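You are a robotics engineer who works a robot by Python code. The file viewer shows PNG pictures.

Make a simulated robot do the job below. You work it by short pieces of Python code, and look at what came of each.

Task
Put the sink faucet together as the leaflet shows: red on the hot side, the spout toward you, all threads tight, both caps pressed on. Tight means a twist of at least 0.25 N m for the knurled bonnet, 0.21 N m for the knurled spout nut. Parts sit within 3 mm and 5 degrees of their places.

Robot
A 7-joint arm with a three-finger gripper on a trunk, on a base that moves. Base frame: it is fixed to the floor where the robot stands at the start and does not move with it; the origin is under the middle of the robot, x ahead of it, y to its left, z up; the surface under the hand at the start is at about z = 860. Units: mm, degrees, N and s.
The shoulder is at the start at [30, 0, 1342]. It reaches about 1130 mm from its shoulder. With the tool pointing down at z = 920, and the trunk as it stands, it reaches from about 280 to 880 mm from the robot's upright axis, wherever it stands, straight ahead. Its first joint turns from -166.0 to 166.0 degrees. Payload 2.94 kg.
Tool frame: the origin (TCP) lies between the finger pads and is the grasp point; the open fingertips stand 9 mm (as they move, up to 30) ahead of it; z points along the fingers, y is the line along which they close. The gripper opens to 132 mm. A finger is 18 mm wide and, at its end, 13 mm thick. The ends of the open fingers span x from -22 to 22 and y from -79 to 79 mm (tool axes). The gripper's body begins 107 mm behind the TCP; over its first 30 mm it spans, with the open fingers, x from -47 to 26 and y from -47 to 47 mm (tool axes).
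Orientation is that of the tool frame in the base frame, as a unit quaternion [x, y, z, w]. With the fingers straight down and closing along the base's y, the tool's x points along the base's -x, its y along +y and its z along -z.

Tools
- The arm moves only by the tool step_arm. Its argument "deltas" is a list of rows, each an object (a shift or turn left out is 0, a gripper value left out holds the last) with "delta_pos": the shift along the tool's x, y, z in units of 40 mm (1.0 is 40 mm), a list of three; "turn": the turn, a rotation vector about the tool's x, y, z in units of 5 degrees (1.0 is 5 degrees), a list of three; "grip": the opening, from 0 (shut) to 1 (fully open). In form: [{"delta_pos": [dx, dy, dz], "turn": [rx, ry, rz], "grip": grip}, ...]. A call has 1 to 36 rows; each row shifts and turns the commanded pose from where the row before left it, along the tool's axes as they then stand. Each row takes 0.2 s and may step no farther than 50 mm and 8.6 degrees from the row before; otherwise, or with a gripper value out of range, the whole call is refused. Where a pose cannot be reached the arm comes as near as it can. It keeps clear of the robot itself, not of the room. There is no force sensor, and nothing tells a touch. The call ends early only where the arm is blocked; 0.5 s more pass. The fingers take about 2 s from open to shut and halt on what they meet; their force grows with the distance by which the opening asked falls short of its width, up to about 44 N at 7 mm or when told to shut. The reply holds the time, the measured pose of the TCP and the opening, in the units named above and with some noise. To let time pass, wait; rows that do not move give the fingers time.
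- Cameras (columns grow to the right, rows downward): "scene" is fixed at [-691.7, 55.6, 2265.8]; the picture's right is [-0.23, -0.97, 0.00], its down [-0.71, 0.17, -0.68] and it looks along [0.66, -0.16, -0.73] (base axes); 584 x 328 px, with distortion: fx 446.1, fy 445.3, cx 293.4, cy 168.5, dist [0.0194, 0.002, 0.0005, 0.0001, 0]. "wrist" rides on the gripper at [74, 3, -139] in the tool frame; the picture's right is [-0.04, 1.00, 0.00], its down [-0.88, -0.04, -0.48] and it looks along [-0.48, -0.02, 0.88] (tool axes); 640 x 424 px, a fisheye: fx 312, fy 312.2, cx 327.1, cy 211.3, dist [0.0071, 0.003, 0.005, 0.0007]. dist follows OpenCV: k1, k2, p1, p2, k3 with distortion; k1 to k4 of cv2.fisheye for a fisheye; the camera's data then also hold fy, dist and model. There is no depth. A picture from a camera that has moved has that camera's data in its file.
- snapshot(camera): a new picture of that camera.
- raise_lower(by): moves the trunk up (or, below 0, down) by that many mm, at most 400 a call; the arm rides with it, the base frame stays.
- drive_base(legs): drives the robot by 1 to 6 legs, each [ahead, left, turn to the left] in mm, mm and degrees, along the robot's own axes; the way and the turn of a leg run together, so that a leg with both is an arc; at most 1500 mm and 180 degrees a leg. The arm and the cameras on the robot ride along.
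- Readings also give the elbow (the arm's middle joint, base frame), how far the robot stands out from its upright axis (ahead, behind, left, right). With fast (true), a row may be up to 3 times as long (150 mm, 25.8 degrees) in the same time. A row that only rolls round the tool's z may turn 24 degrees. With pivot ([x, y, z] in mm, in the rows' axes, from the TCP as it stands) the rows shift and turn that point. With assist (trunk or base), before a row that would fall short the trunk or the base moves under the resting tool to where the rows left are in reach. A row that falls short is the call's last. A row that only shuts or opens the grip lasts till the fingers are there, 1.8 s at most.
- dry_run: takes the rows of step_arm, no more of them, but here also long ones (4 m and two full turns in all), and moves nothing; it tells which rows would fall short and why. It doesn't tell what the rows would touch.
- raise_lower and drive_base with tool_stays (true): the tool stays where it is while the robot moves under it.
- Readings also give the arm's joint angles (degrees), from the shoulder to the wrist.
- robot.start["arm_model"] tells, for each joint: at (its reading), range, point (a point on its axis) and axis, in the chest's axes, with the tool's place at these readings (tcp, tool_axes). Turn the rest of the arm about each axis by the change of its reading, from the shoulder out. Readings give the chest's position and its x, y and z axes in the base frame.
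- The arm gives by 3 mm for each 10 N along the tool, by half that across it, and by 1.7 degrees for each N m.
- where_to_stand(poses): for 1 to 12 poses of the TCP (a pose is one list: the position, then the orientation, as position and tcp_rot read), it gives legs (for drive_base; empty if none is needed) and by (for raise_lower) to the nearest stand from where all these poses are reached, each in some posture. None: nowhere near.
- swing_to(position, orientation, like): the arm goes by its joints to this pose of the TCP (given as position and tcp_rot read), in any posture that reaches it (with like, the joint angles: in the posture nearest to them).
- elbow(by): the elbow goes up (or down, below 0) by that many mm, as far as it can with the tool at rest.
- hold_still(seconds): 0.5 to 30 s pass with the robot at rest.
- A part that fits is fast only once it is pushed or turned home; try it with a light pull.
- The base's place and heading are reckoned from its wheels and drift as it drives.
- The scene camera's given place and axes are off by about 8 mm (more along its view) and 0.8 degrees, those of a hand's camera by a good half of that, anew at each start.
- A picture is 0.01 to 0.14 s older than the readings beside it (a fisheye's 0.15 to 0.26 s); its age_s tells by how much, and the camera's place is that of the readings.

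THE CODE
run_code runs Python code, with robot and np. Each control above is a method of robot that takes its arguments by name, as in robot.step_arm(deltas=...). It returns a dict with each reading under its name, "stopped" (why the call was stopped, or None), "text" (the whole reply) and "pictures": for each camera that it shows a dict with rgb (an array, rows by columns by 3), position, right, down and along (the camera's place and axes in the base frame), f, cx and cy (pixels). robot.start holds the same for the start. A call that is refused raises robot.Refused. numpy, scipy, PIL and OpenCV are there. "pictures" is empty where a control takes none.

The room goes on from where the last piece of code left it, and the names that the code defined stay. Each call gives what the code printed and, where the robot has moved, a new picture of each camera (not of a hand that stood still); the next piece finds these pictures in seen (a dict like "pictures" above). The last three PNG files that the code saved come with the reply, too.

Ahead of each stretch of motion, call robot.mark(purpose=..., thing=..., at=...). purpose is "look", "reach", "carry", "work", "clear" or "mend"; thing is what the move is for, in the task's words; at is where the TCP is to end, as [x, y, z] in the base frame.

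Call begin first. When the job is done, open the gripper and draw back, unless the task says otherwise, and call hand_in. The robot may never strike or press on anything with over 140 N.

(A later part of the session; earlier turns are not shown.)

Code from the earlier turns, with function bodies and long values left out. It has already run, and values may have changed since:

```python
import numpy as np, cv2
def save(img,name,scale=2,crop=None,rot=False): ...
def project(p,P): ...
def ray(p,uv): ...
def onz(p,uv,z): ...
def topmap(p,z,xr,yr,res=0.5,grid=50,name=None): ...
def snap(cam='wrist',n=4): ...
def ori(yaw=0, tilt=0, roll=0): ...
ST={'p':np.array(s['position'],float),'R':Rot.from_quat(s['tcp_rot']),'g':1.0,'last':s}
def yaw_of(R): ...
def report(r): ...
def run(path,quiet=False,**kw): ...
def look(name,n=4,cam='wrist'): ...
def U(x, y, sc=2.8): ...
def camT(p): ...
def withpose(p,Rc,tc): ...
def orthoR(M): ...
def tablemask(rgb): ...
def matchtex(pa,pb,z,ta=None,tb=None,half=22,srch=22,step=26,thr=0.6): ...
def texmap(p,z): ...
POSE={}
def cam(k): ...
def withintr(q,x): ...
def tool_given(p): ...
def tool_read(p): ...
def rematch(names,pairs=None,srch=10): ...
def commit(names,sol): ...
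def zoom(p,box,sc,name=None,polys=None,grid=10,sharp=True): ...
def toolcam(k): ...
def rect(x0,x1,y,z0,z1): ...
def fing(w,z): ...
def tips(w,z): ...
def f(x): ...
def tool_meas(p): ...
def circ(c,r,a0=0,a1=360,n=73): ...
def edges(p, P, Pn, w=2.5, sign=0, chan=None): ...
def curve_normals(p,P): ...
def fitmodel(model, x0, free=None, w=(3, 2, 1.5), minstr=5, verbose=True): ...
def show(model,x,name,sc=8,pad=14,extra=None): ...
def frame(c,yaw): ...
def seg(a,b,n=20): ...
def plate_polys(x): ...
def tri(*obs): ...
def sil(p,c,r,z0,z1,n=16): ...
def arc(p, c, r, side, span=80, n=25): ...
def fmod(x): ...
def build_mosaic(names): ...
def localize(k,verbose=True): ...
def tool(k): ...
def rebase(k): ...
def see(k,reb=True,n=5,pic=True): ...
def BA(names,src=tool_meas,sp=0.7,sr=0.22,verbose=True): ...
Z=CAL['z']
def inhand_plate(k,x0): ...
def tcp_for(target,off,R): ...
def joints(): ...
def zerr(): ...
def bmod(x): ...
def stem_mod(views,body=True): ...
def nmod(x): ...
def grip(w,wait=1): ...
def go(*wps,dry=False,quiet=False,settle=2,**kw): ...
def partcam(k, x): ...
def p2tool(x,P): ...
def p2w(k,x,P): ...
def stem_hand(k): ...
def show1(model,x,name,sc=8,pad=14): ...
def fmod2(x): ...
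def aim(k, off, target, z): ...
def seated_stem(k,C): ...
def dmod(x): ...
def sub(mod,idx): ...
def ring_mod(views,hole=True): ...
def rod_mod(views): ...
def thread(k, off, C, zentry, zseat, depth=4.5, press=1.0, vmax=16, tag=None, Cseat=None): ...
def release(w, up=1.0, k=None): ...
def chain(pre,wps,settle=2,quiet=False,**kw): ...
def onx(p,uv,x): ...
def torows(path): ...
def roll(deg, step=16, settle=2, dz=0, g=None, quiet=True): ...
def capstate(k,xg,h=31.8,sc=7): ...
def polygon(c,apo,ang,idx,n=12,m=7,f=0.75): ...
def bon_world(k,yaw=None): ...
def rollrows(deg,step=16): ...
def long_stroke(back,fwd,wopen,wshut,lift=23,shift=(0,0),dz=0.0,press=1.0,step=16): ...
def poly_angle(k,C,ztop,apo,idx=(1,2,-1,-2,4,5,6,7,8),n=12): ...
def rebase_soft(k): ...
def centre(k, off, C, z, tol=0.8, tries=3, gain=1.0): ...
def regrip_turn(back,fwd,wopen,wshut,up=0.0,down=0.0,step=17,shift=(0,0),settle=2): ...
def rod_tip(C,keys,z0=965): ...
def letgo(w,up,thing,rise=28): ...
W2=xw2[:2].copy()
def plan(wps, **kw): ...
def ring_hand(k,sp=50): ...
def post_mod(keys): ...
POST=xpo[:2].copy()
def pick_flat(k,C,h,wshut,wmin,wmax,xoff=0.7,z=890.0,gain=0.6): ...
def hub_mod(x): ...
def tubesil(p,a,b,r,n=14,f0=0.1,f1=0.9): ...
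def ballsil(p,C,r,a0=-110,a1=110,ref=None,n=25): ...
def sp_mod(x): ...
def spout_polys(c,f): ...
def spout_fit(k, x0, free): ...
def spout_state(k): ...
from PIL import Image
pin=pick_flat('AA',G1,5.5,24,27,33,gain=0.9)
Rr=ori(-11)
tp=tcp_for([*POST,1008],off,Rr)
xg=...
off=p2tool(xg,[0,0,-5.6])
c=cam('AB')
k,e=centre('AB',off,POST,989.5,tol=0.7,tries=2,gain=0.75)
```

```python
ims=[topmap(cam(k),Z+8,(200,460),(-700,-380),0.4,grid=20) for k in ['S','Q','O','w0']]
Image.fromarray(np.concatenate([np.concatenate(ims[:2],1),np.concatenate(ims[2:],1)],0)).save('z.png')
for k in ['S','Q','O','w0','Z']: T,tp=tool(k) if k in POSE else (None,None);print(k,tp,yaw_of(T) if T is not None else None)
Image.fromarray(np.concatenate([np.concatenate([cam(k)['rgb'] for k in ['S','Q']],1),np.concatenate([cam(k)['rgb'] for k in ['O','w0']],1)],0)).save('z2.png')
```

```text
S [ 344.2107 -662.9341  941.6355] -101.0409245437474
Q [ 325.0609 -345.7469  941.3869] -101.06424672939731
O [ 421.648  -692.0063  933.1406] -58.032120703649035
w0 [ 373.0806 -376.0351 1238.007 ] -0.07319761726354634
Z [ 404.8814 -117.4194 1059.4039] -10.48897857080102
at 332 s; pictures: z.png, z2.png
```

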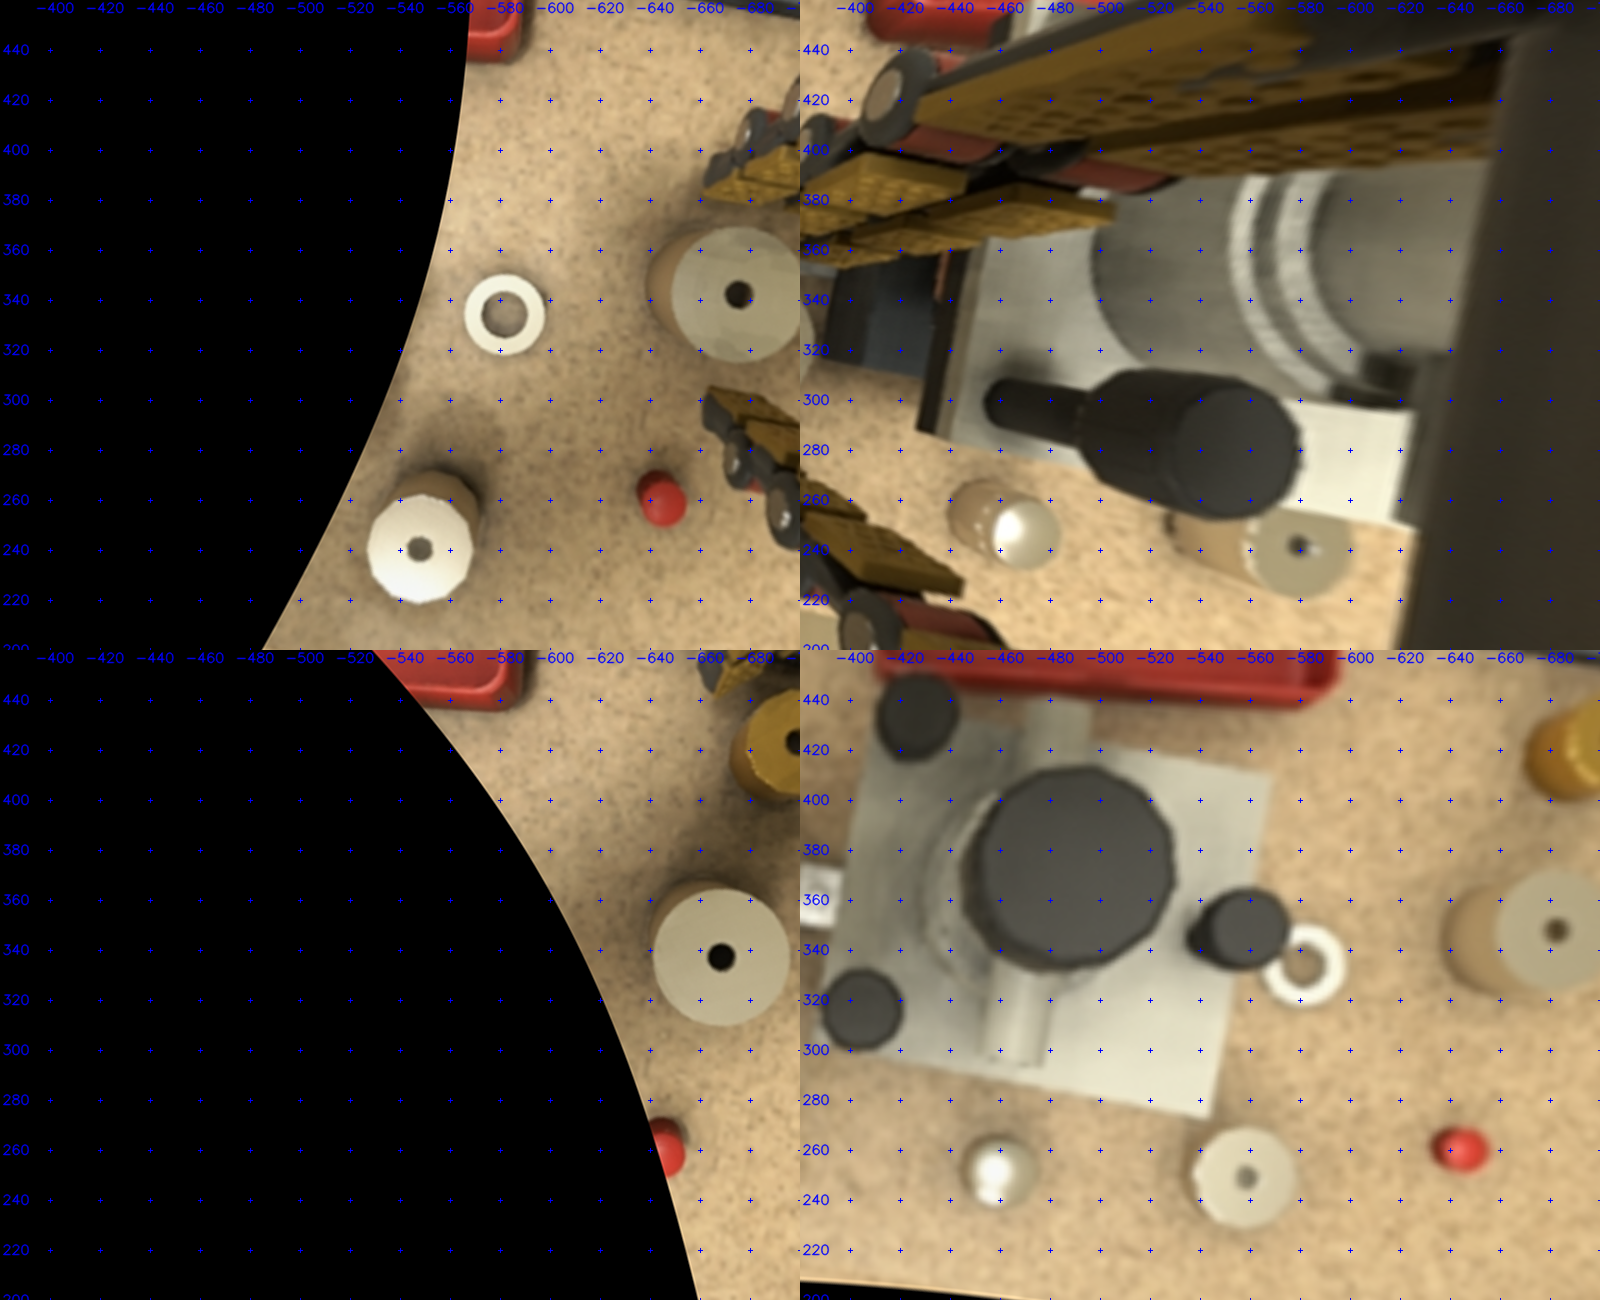

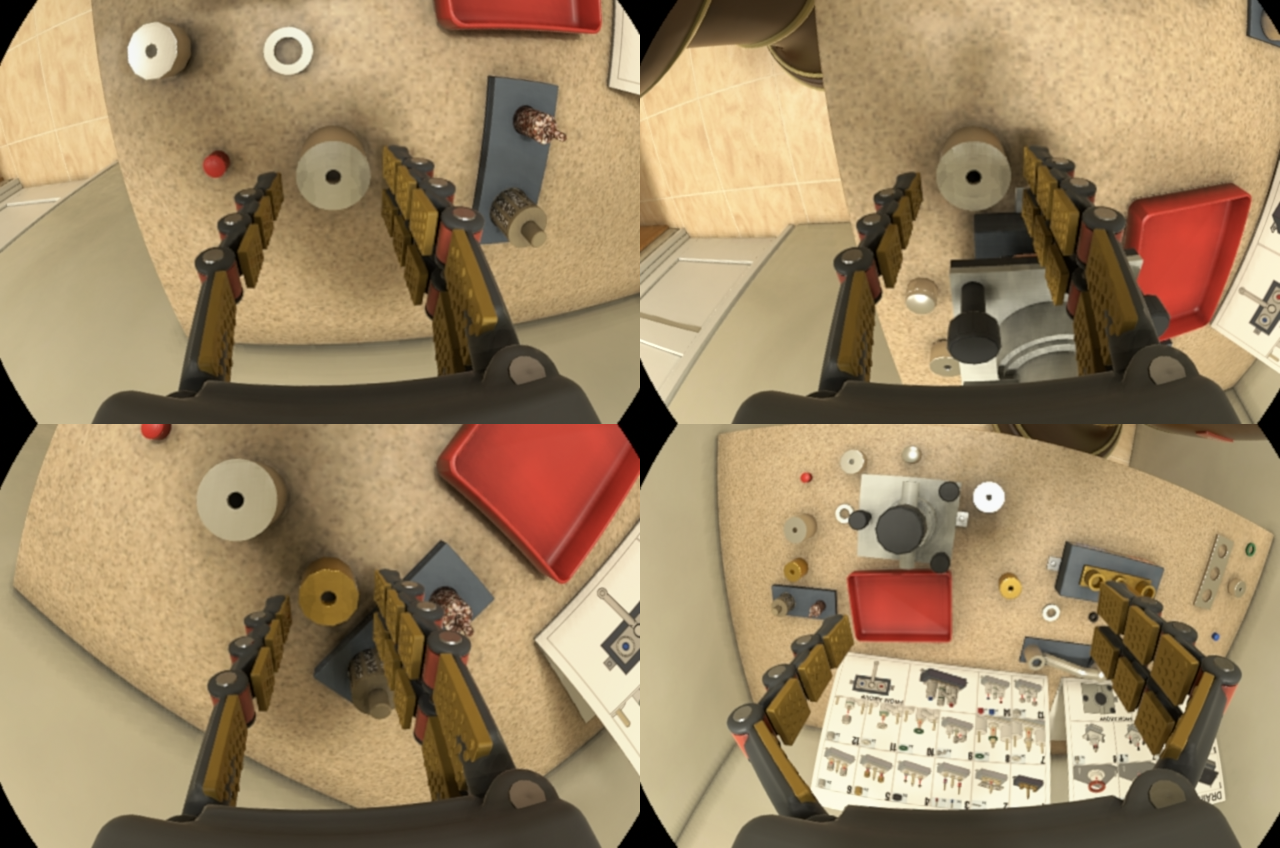

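```python
a=zoom(cam('w0'),(190,10,350,170),5.5)
b=zoom(cam('AB'),(0,30,130,220),4.6)
c_=zoom(cam('Q'),(250,180,530,390),3.2,grid=20)
d=zoom(cam('Z'),(0,60,160,260),4.4)
def tile(ims,name,ncol=2):
    rows=[]
    for i in range(0,len(ims),ncol):
        r=ims[i:i+ncol];H=max(x.shape[0] for x in r);rows.append(np.concatenate([np.pad(x,((0,H-x.shape[0]+4),(0,4),(0,0))) for x in r],1))
    W=max(r.shape[1] for r in rows);Image.fromarray(np.concatenate([np.pad(r,((0,0),(0,W-r.shape[1]),(0,0))) for r in rows],0)).save(name)
tile([a,b,c_,d],'z.png')
```

```text
at 332 s; pictures: z.png
```

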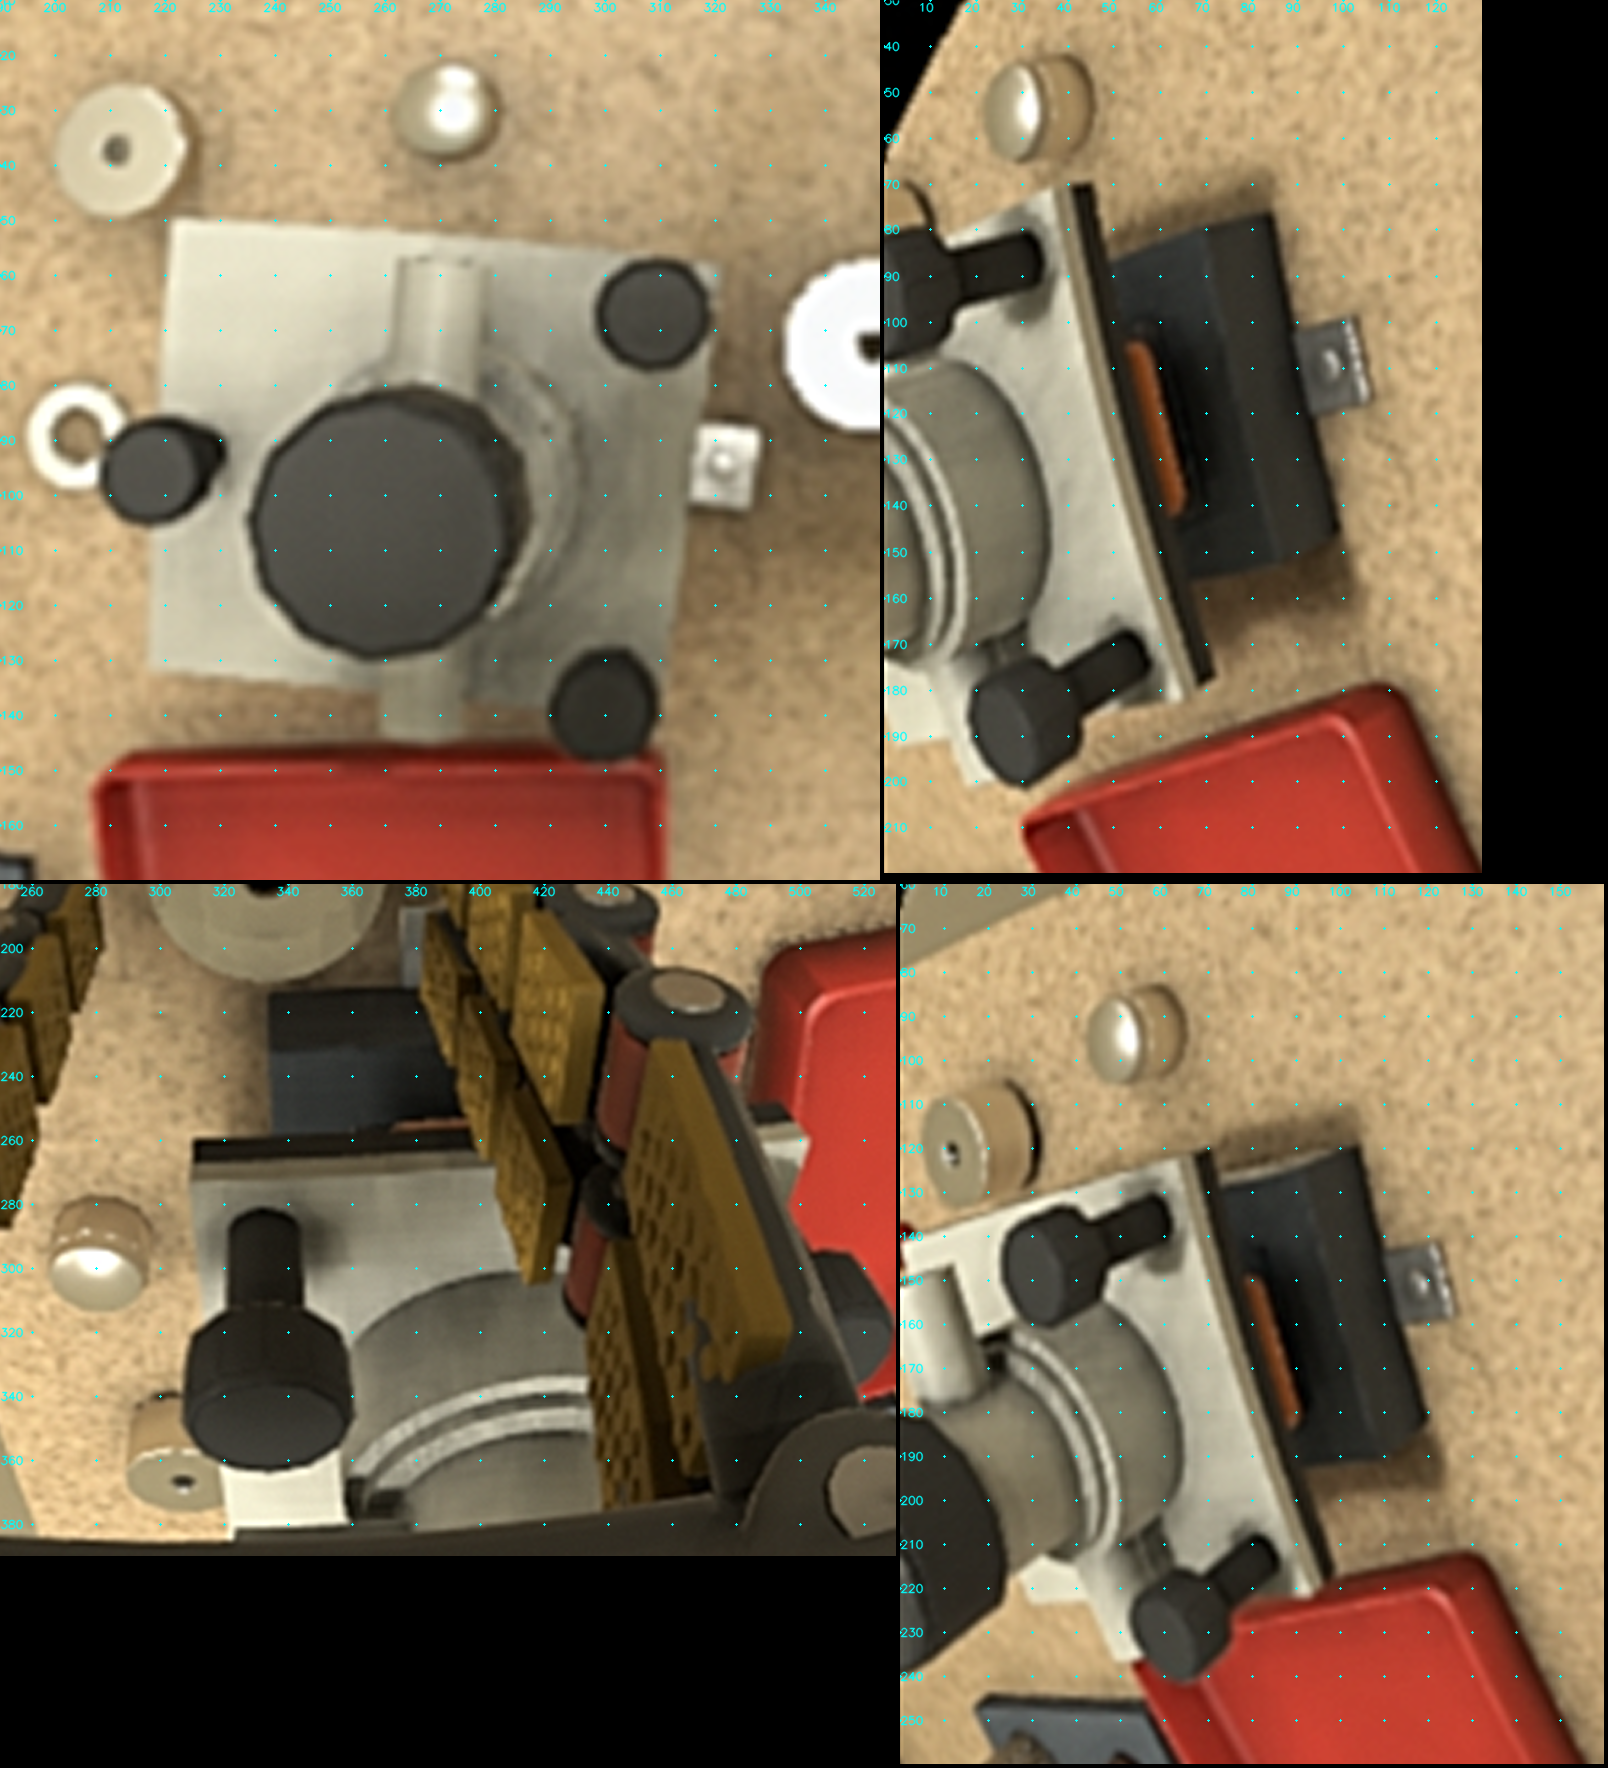

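```python
cw,cq,cb,cz=cam('w0'),cam('Q'),cam('AB'),cam('Z')
print('plate FL',tri((cw,(321,57.5)),(cq,(311,272.5)),(cb,(36.5,71)),(cz,(63,121.5))))
print('plate BL',tri((cb,(64.5,182.5)),(cz,(93.5,222))))
pz=tri((cw,(321,57.5)),(cq,(311,272.5)),(cb,(36.5,71)),(cz,(63,121.5)))[0][2]
print('FR',onz(cw,np.array([221,50.]),pz),'BR',onz(cw,np.array([217,131.5]),pz))
print('knob FL top',tri((cw,(308.7,67)),(cq,(335,347)),(cz,(30,148))))
kz=tri((cw,(308.7,67)),(cq,(335,347)),(cz,(30,148)))[0][2]
print('knob R',onz(cw,np.array([217.5,96.]),kz),onz(cw,np.array([208,96.]),kz))
print('pipe end',tri((cw,(270,56.5)),(cz,(7,147))))
for zt in (1010,1025,1040): print('top',onz(cw,np.array([259,106.]),zt),onz(cw,np.array([235,106.]),zt))
print('nut top',tri((cw,(270.5,30.3)),(cq,(281,303)),(cb,(27.5,54.5)),(cz,(50,96))))
print('handle2 hole',tri((cw,(211,37.3)),(cq,(307,366.5)),(cz,(12,121)),(cam('S'),(151.5,50.8))))
tile([zoom(cw,(250,10,295,50),14),zoom(cq,(255,270,305,320),12),zoom(cb,(12,32,57,77),13),zoom(cz,(32,72,77,117),13),zoom(cam('S'),(120,15,200,85),8),zoom(cam('AA'),(285,255,365,335),7.5)],'z.png',3)
```

```text
plate FL (array([ 302.1669, -383.7177,  939.6433]), [array([-0.2,  0.4]), array([-2.1,  0.2]), array([ 0.2, -0.4]), array([0.1, 0.8])])
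plate BL (array([ 419.6632, -402.504 ,  943.8807]), [array([ 0.1, -0.1]), array([-0.1,  0.1])])
FR [ 276.9207 -520.1185  939.6433] BR [ 394.4034 -541.5214  939.6433]
knob FL top (array([ 312.4821, -398.1519,  983.9907]), [array([-0.1, -0. ]), array([-1.6,  0.5]), array([0.5, 0.7])])
knob R [ 337.8441 -516.9782  983.9907] [ 336.1318 -530.0577  983.9907]
pipe end (array([ 295.614 , -444.8394,  980.5258]), [array([-0. ,  0.1]), array([-0. , -0.1])])
top [ 353.1212 -457.7952 1010.    ] [ 350.1556 -487.158  1010.    ]
top [ 350.9834 -454.4346 1025.    ] [ 348.1399 -482.5893 1025.    ]
top [ 348.8456 -451.0739 1040.    ] [ 346.1241 -478.0207 1040.    ]
nut top (array([ 252.5581, -458.5213,  879.936 ]), [array([ 0.1, -0. ]), array([-0.1, -0.3]), array([0.9, 0.2]), array([-1.1,  0.1])])
handle2 hole (array([ 250.8184, -552.0597,  886.8567]), [array([ 0. , -0.1]), array([ 0.4, -0.1]), array([0.1, 0. ]), array([-0.7,  0.3])])
at 332 s; pictures: z.png
```

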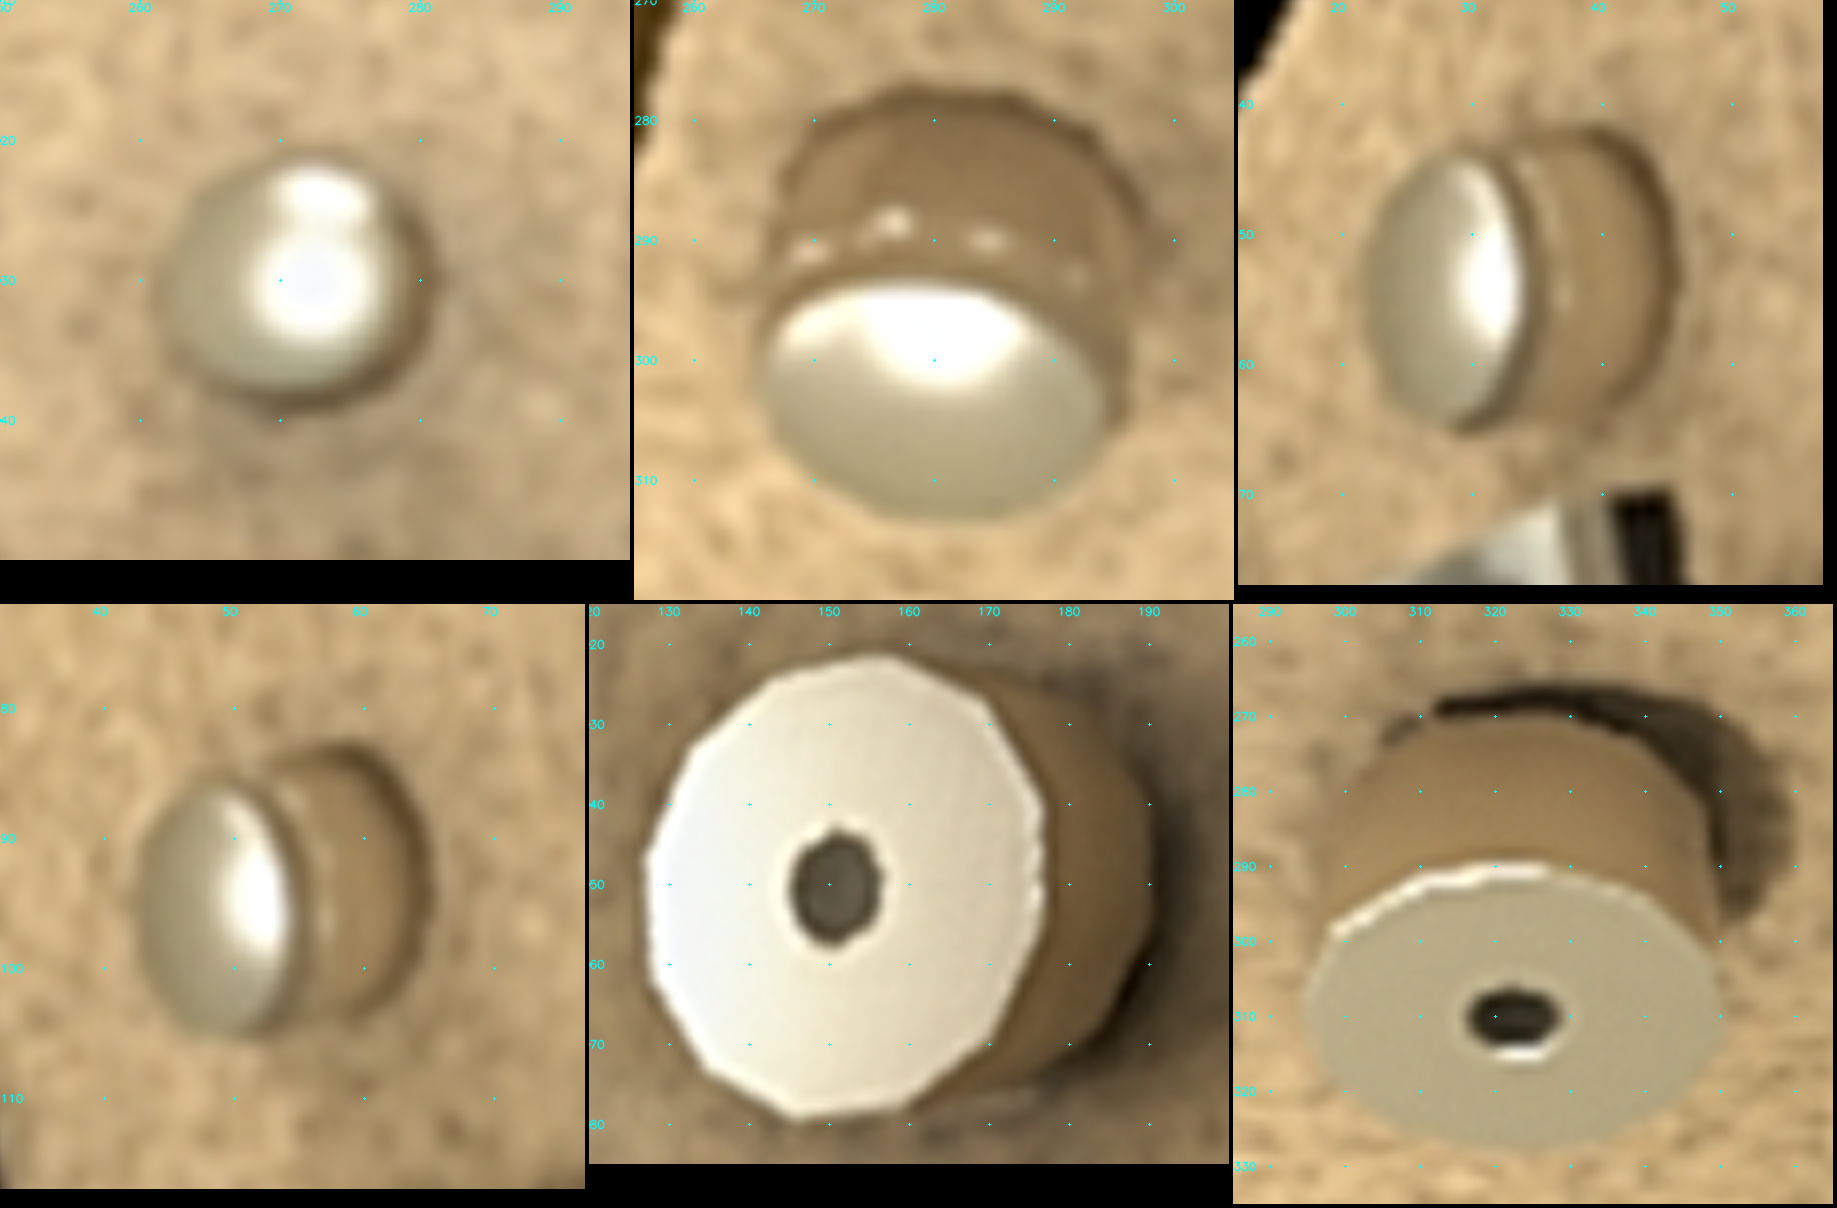

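```python
Rw=ori(79)
tpw=tcp_for([*W2,Z],[0.7,0.2,0],Rw);tpw[2]=912
letgo(39,0.5,'green O-ring',rise=30)
robot.mark(purpose='reach',thing='washer',at=[*tpw[:2],890.0])
wps=[([463,-150,1070],None),([455,-330,1092],ori(25),45),([410,-565,1080],ori(72)),([tpw[0]+3,tpw[1]-6,990],Rw),(tpw,Rw)]
go(*wps,dry=True)
```

```text
21 every row is in reach
at 334 s; pictures: scene, wrist
```

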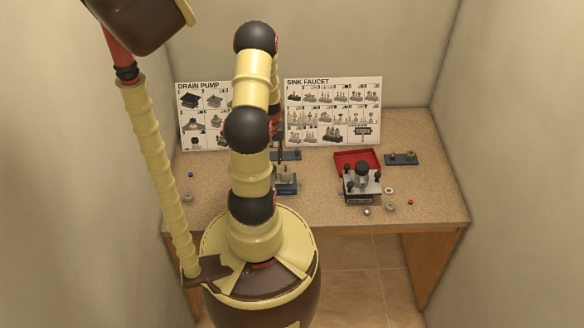

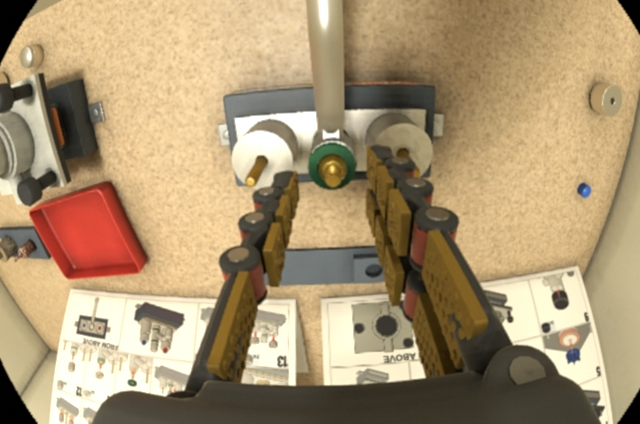

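```python
see('AC',pic=False,reb=False,n=3)
go(*wps)
c=see('AD')
x=fitmodel(ring_mod([c,cam('S')]),[*W2,7.8,16,9.25]);show(ring_mod([c,cam('S')]),x,'z.png')
```

```text
AC n 1246 sd [0.02 0.02 0.01] tcp [ 463.48 -129.21 1034.64] yaw -11.09 tilt [-0.19 -0.11] | -cmd [-0.89  1.05 -0.39] [-0.07 -0.25 -0.02] | -read [-0.5  1.4 -2.2]
t 339.5 pos [334.8, -583.0, 912.1] err [ 0.3 -2.   0.1] rot err [ 0.07 -0.09  0.29] yaw 79.3 w 44.9 stopped None
AD n 169 sd [0.05 0.06 0.03] tcp [ 335.01 -581.4   910.98] yaw 79.16 tilt [ 0.07 -0.13] | -cmd [ 0.5  -0.42 -1.02] [ 0.07 -0.13  0.16] | -read [ 0.2  1.6 -1.1]
fit [ 334.19 -581.59    7.94   15.94    9.31] n 166 mad px 0.13
at 340 s; pictures: scene, wrist, w.png, z.png
```

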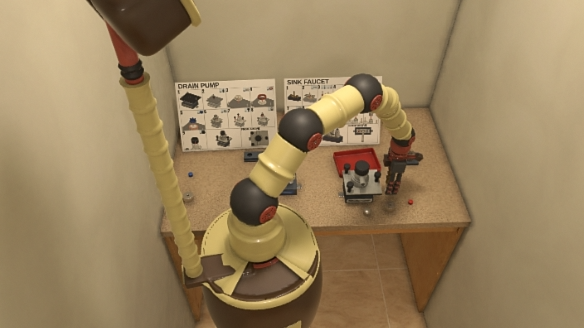

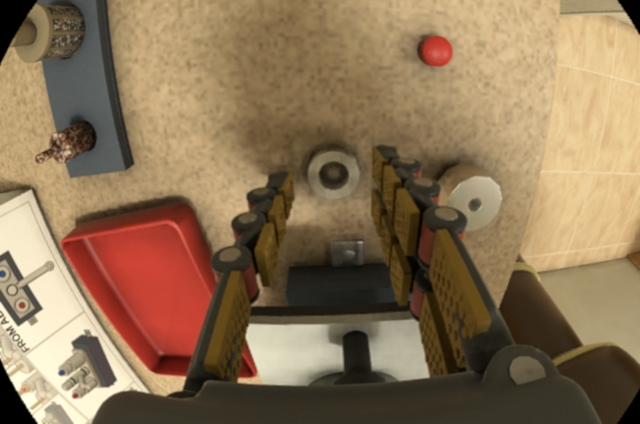

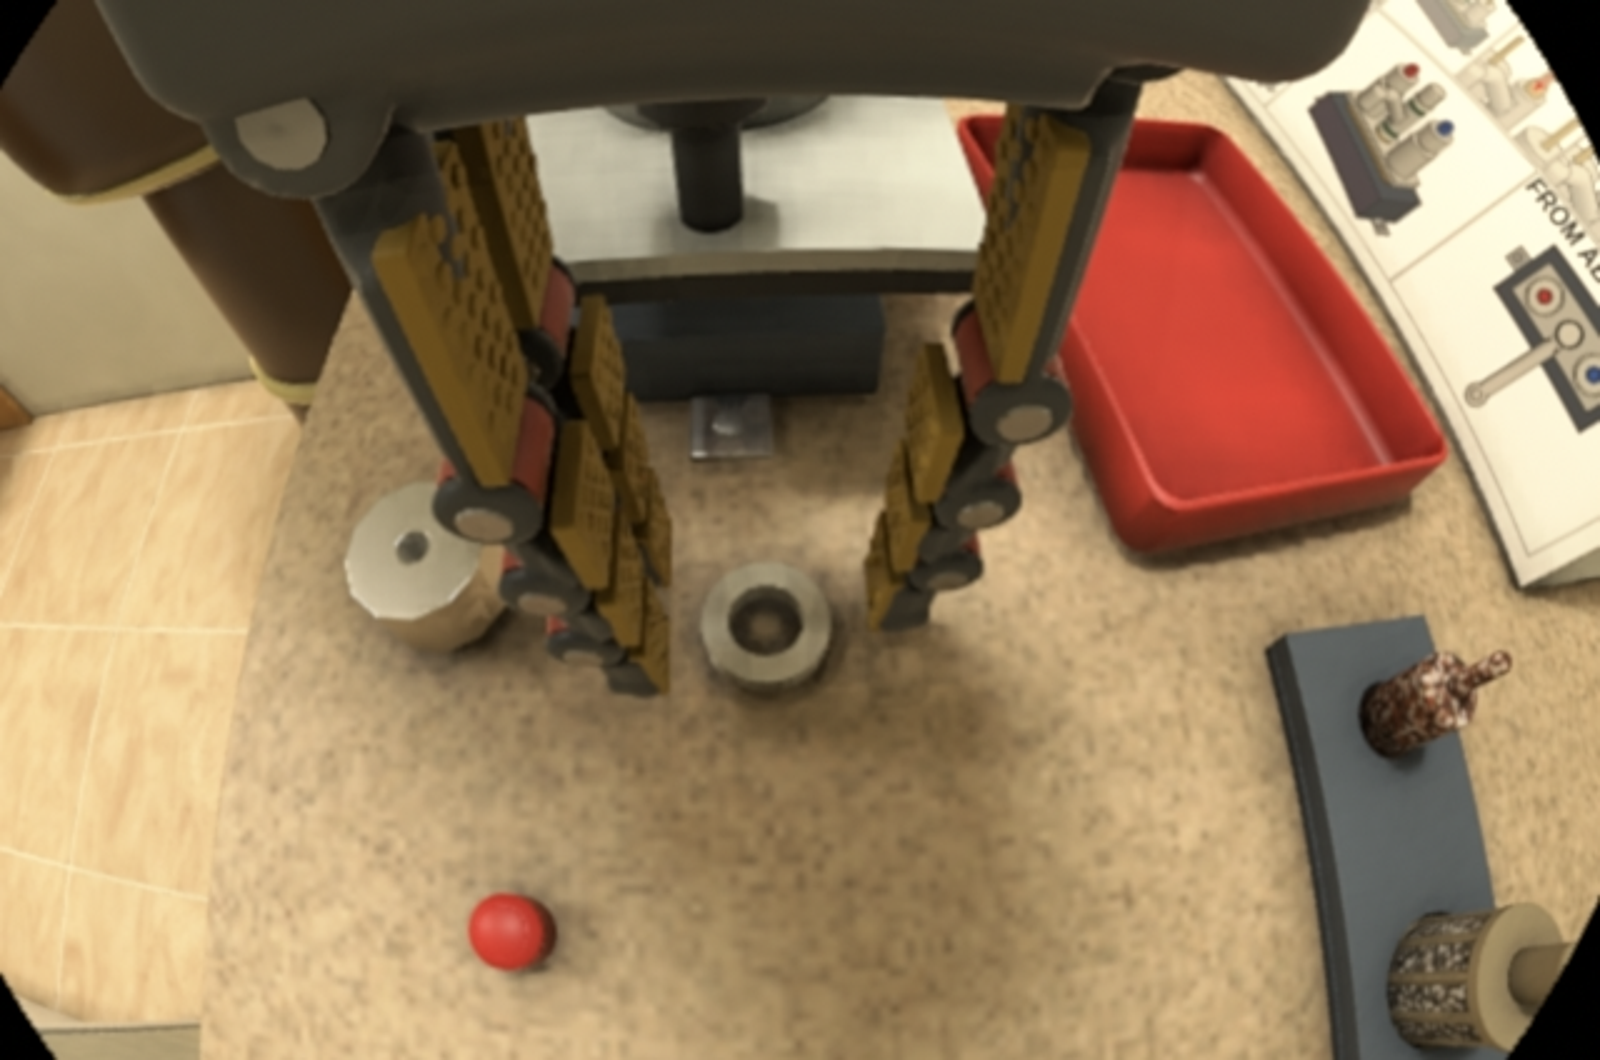

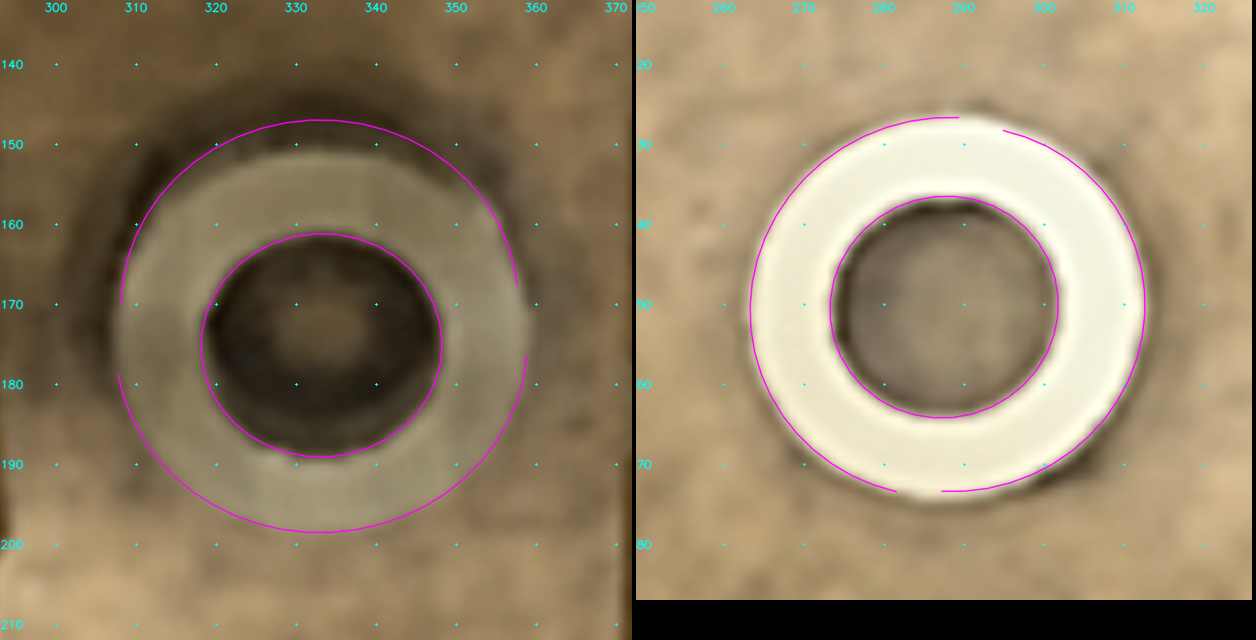

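```python
W2=x[:2]
pin=pick_flat('AD',W2,7.9,25,29,34,z=891.0)
Rr=ori(30);off=pin+[0,0,7.9]
tp=tcp_for([*POST,1008],off,Rr);print(tp)
robot.mark(purpose='carry',thing='washer',at=[*tp[:2],1010.0])
go((ST['p']+[2,-5,95],None),([410,-565,1080],ori(72)),([458,-330,1092],ori(45)),([tp[0],tp[1]-25,1062],Rr),(tp,Rr))
c=see('AE')
for k in ['AD2','AE']:
    xg=fitmodel(ring_hand(k),[*pin,0,0,7.9,16,9.3],free=[0,1])
show1(ring_hand('AE'),xg,'z.png')
```

```text
pick off by [ 0.55 -0.42]
t 342.3 pos [334.7, -582.1, 891.3] err [ 0.  -1.   0.3] rot err [ 0.07 -0.05  0.13] yaw 79.3 w 30.8 stopped None
AD2 n 141 sd [0.08 0.11 0.05] tcp [ 333.37 -579.85  891.87] yaw 79.16 tilt [ 0.26 -0.22] | -cmd [-1.31  1.3   0.87] [ 0.19 -0.1   0.  ] | -read [-1.3  2.3  0.6]
in hand [ 1.68 -1.07 23.71]
[ 462.7531 -127.047  1039.6127]
t 347.2 pos [462.0, -128.2, 1040.2] err [-0.8 -1.2  0.6] rot err [0.08 0.14 0.02] yaw 30.0 w 30.8 stopped None
AE n 879 sd [0.04 0.03 0.02] tcp [ 461.28 -125.87 1040.08] yaw 29.91 tilt [0.05 0.11] | -cmd [-1.47  1.18  0.46] [ 0.05  0.11 -0.09] | -read [-0.7  2.3 -0.1]
fit [ 1.66  0.16 23.71  0.    0.    7.9  16.    9.3 ] n 88 mad px 0.14
fit [ 1.74  0.09 23.71  0.    0.    7.9  16.    9.3 ] n 89 mad px 0.18
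at 347 s; pictures: scene, wrist, w.png, z.png
```

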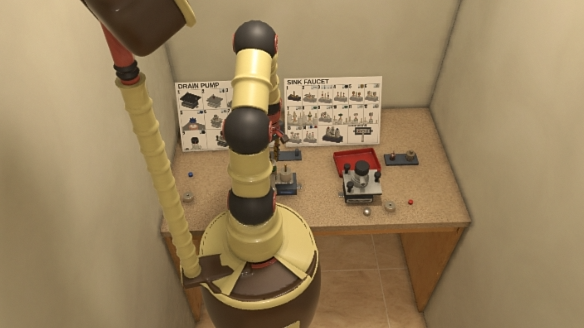

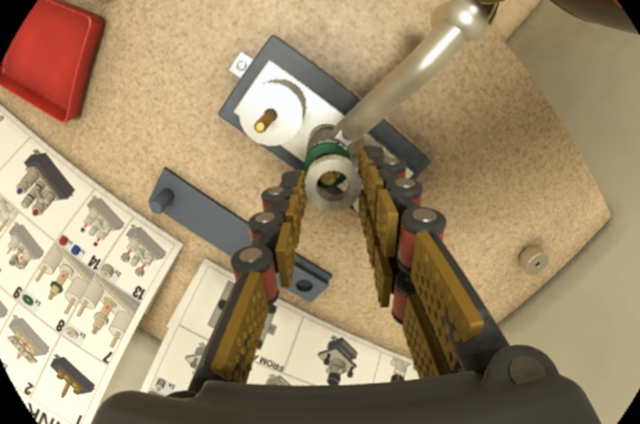

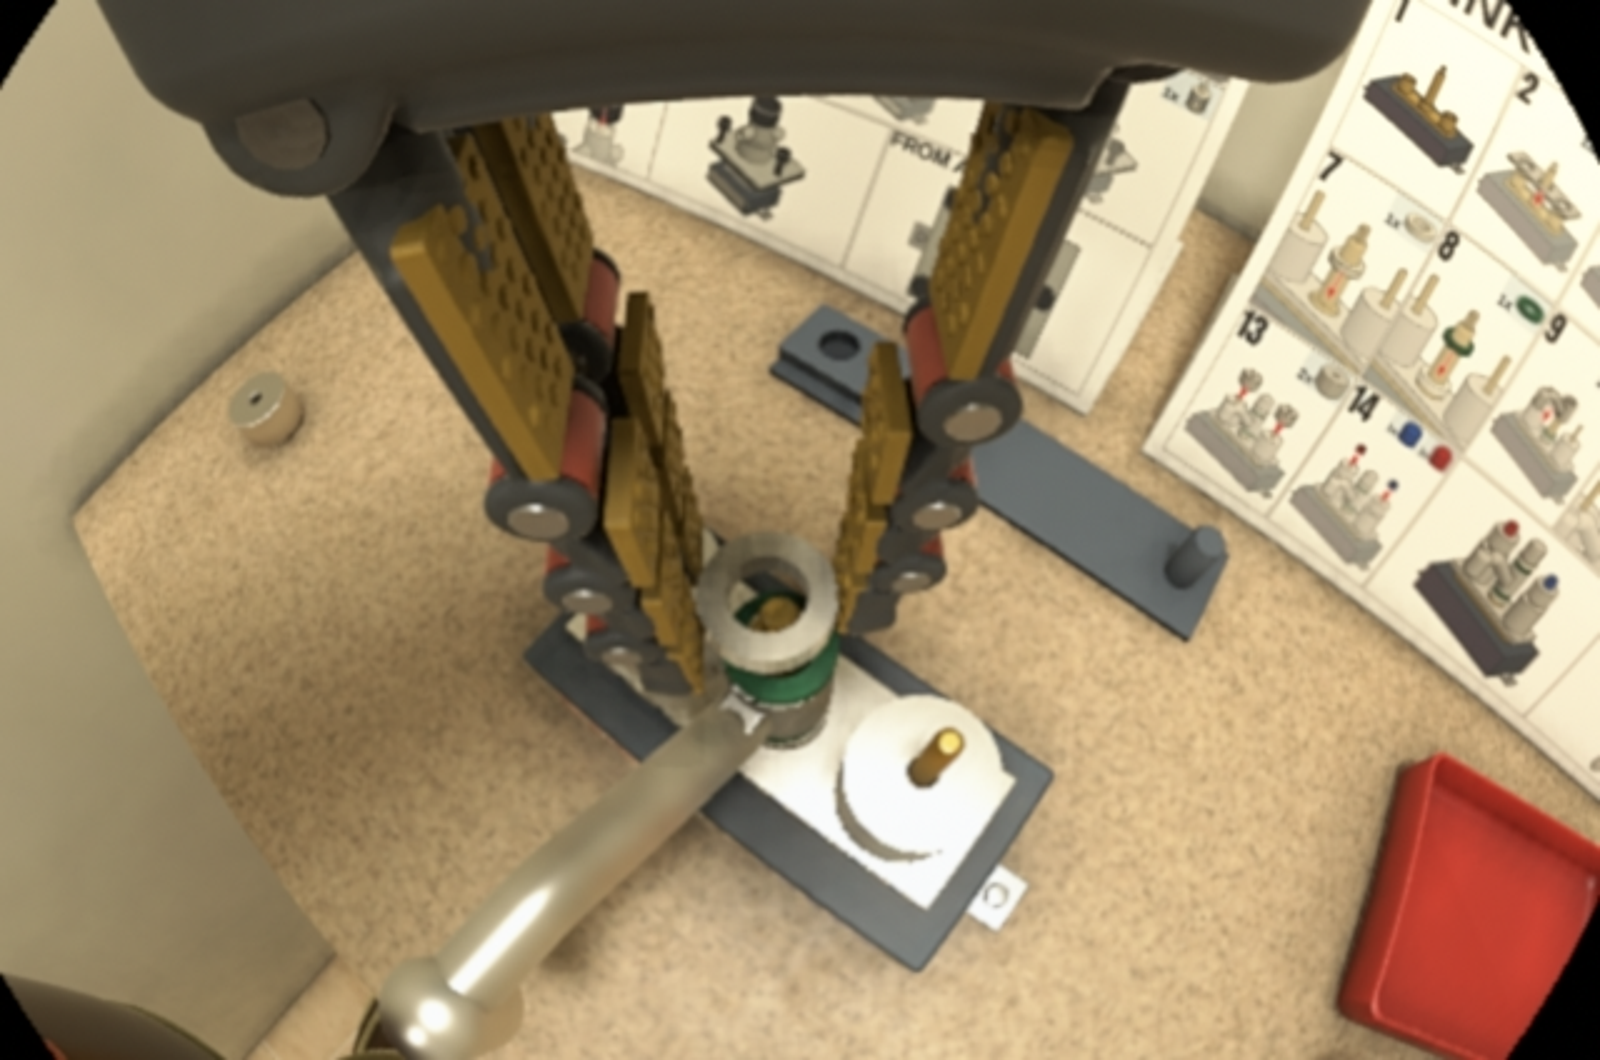

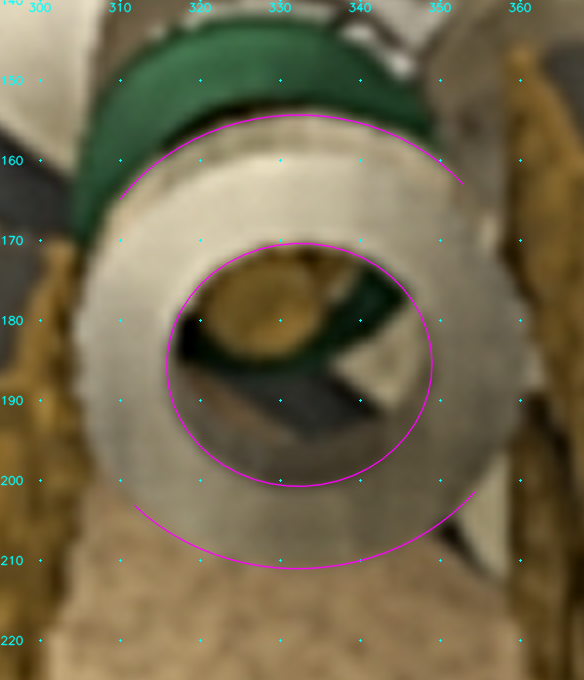

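```python
off=p2tool(xg,[0,0,-7.9]);print(off)
k,e=centre('AE',off,POST,990.5,tol=0.7,tries=3,gain=0.75)
if e<0.8:
    go((aim(k,off,POST,981.2-0.8+off[2]),None),vmax=6,quiet=True)
    c=see('AE3',pic=False,reb=False);aim('AE3',off,POST,0)
    zoom(c,(280,110,390,230),8,'z.png',grid=0)
```

```text
[ 1.7366  0.0918 31.6127]
off by [-2.16  2.18] point z 1008.5
AE+ n 878 sd [0.04 0.02 0.02] tcp [ 463.74 -128.28 1020.78] yaw 29.93 tilt [0.07 0.16] | -cmd [ 0.84 -0.78 -1.33] [0.03 0.05 0.02] | -read [ 0.3  1.  -0.2]
left 0.35
off by [ 0.27 -0.22] point z 989.2
AE3 n 868 sd [0.04 0.02 0.02] tcp [ 464.   -128.1  1014.49] yaw 29.91 tilt [0.01 0.01] | -cmd [ 1.37 -0.81  1.15] [-0.03 -0.1  -0.01] | -read [-0.8  0.7 -0.5]
off by [ 0.62 -0.07] point z 982.9
at 349 s; pictures: scene, wrist, z.png
```

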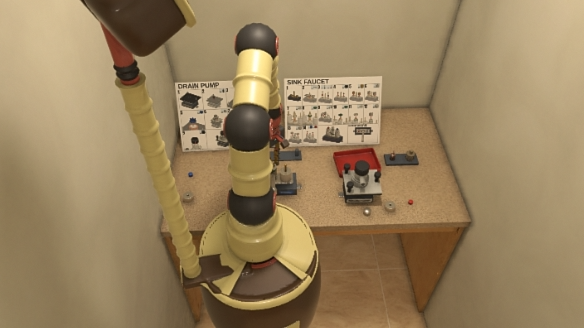

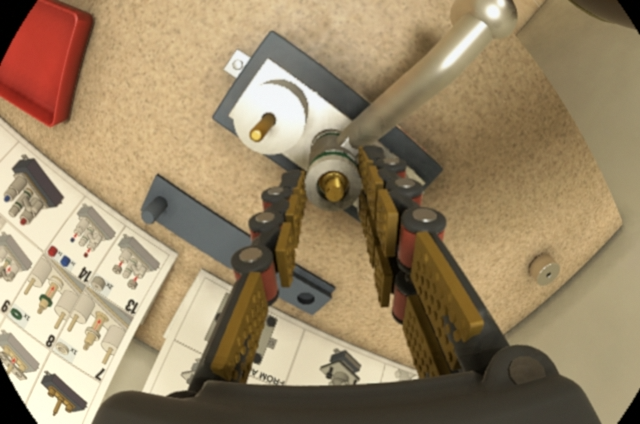

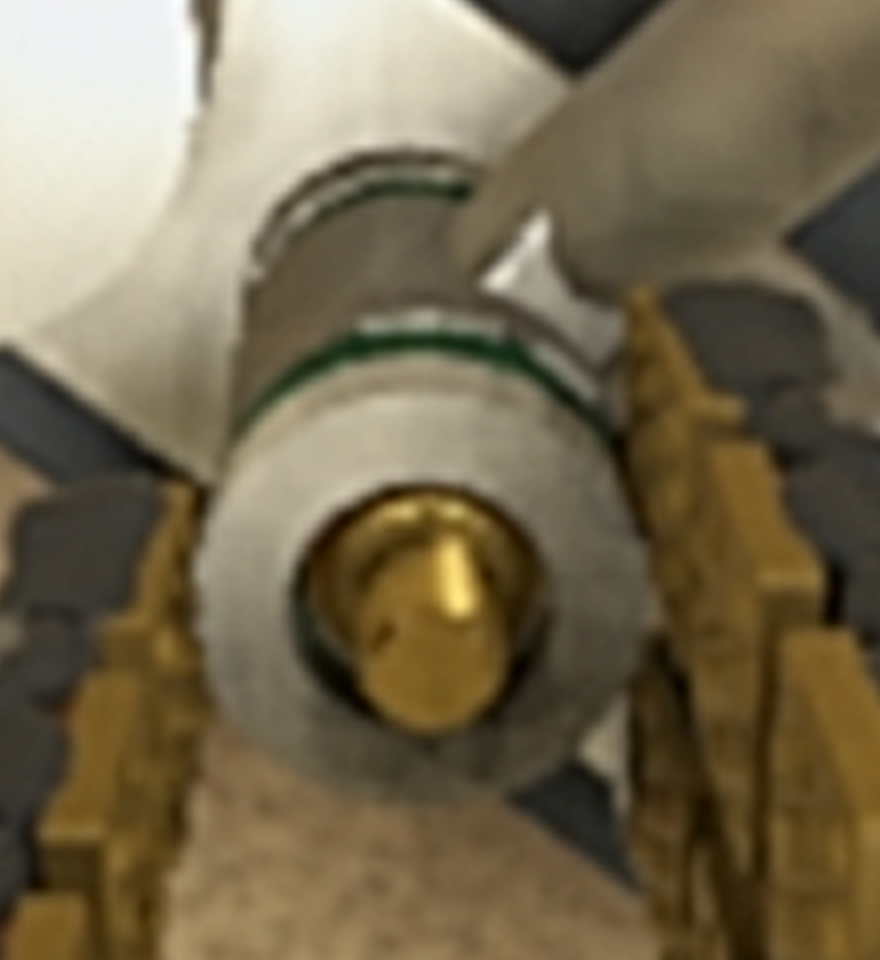

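```python
c1,c2=cam('AC'),cam('AE3')
def m1(x): return [(c1,arc(c1,[x[0],x[1],x[2]],x[3],1,60)),(c1,arc(c1,[x[0],x[1],x[2]-x[4]],x[3],-1,60))]
x1=fitmodel(m1,[*POST,981.4,15.4,5.6],free=[2,3])
def m2(x): return [(c2,circ([x[0],x[1],x[2]],x[3])),(c2,circ([x[0],x[1],x[2]],x[4]))]
x2=fitmodel(m2,[*POST,990,16,9.3],free=[0,1,2])
x2=fitmodel(m2,[*POST,990,16,9.3],free=[2,3,4])
xg3=fitmodel(ring_hand('AE3'),xg,free=[0,1])
pl=lambda c:[(arc(c,[*POST,z],r,-1,70),col) for z,r,col in [(921.3,16,(255,0,255)),(929.3,16,(255,0,255)),(935.3,16,(0,255,255)),(975.3,16,(0,255,255)),(981.3,16,(255,0,0)),(989.3,16,(255,0,0))]]
tile([zoom(c2,(295,115,375,220),9,polys=pl(c2),grid=0),zoom(c1,(295,105,375,210),9,polys=pl(c1)+[circ([*POST,981.3],15.4)],grid=0)],'z.png')
```

```text
fit [ 461.83 -128.81  981.88   15.28    5.6 ] n 48 mad px 0.14
fit [ 462.43 -128.71  990.72   16.      9.3 ] n 127 mad px 0.22
fit [ 461.83 -128.81  991.97   15.8     9.29] n 129 mad px 0.27
fit [ 1.79  0.25 23.71  0.    0.    7.9  16.    9.3 ] n 90 mad px 0.20
at 349 s; pictures: z.png
```

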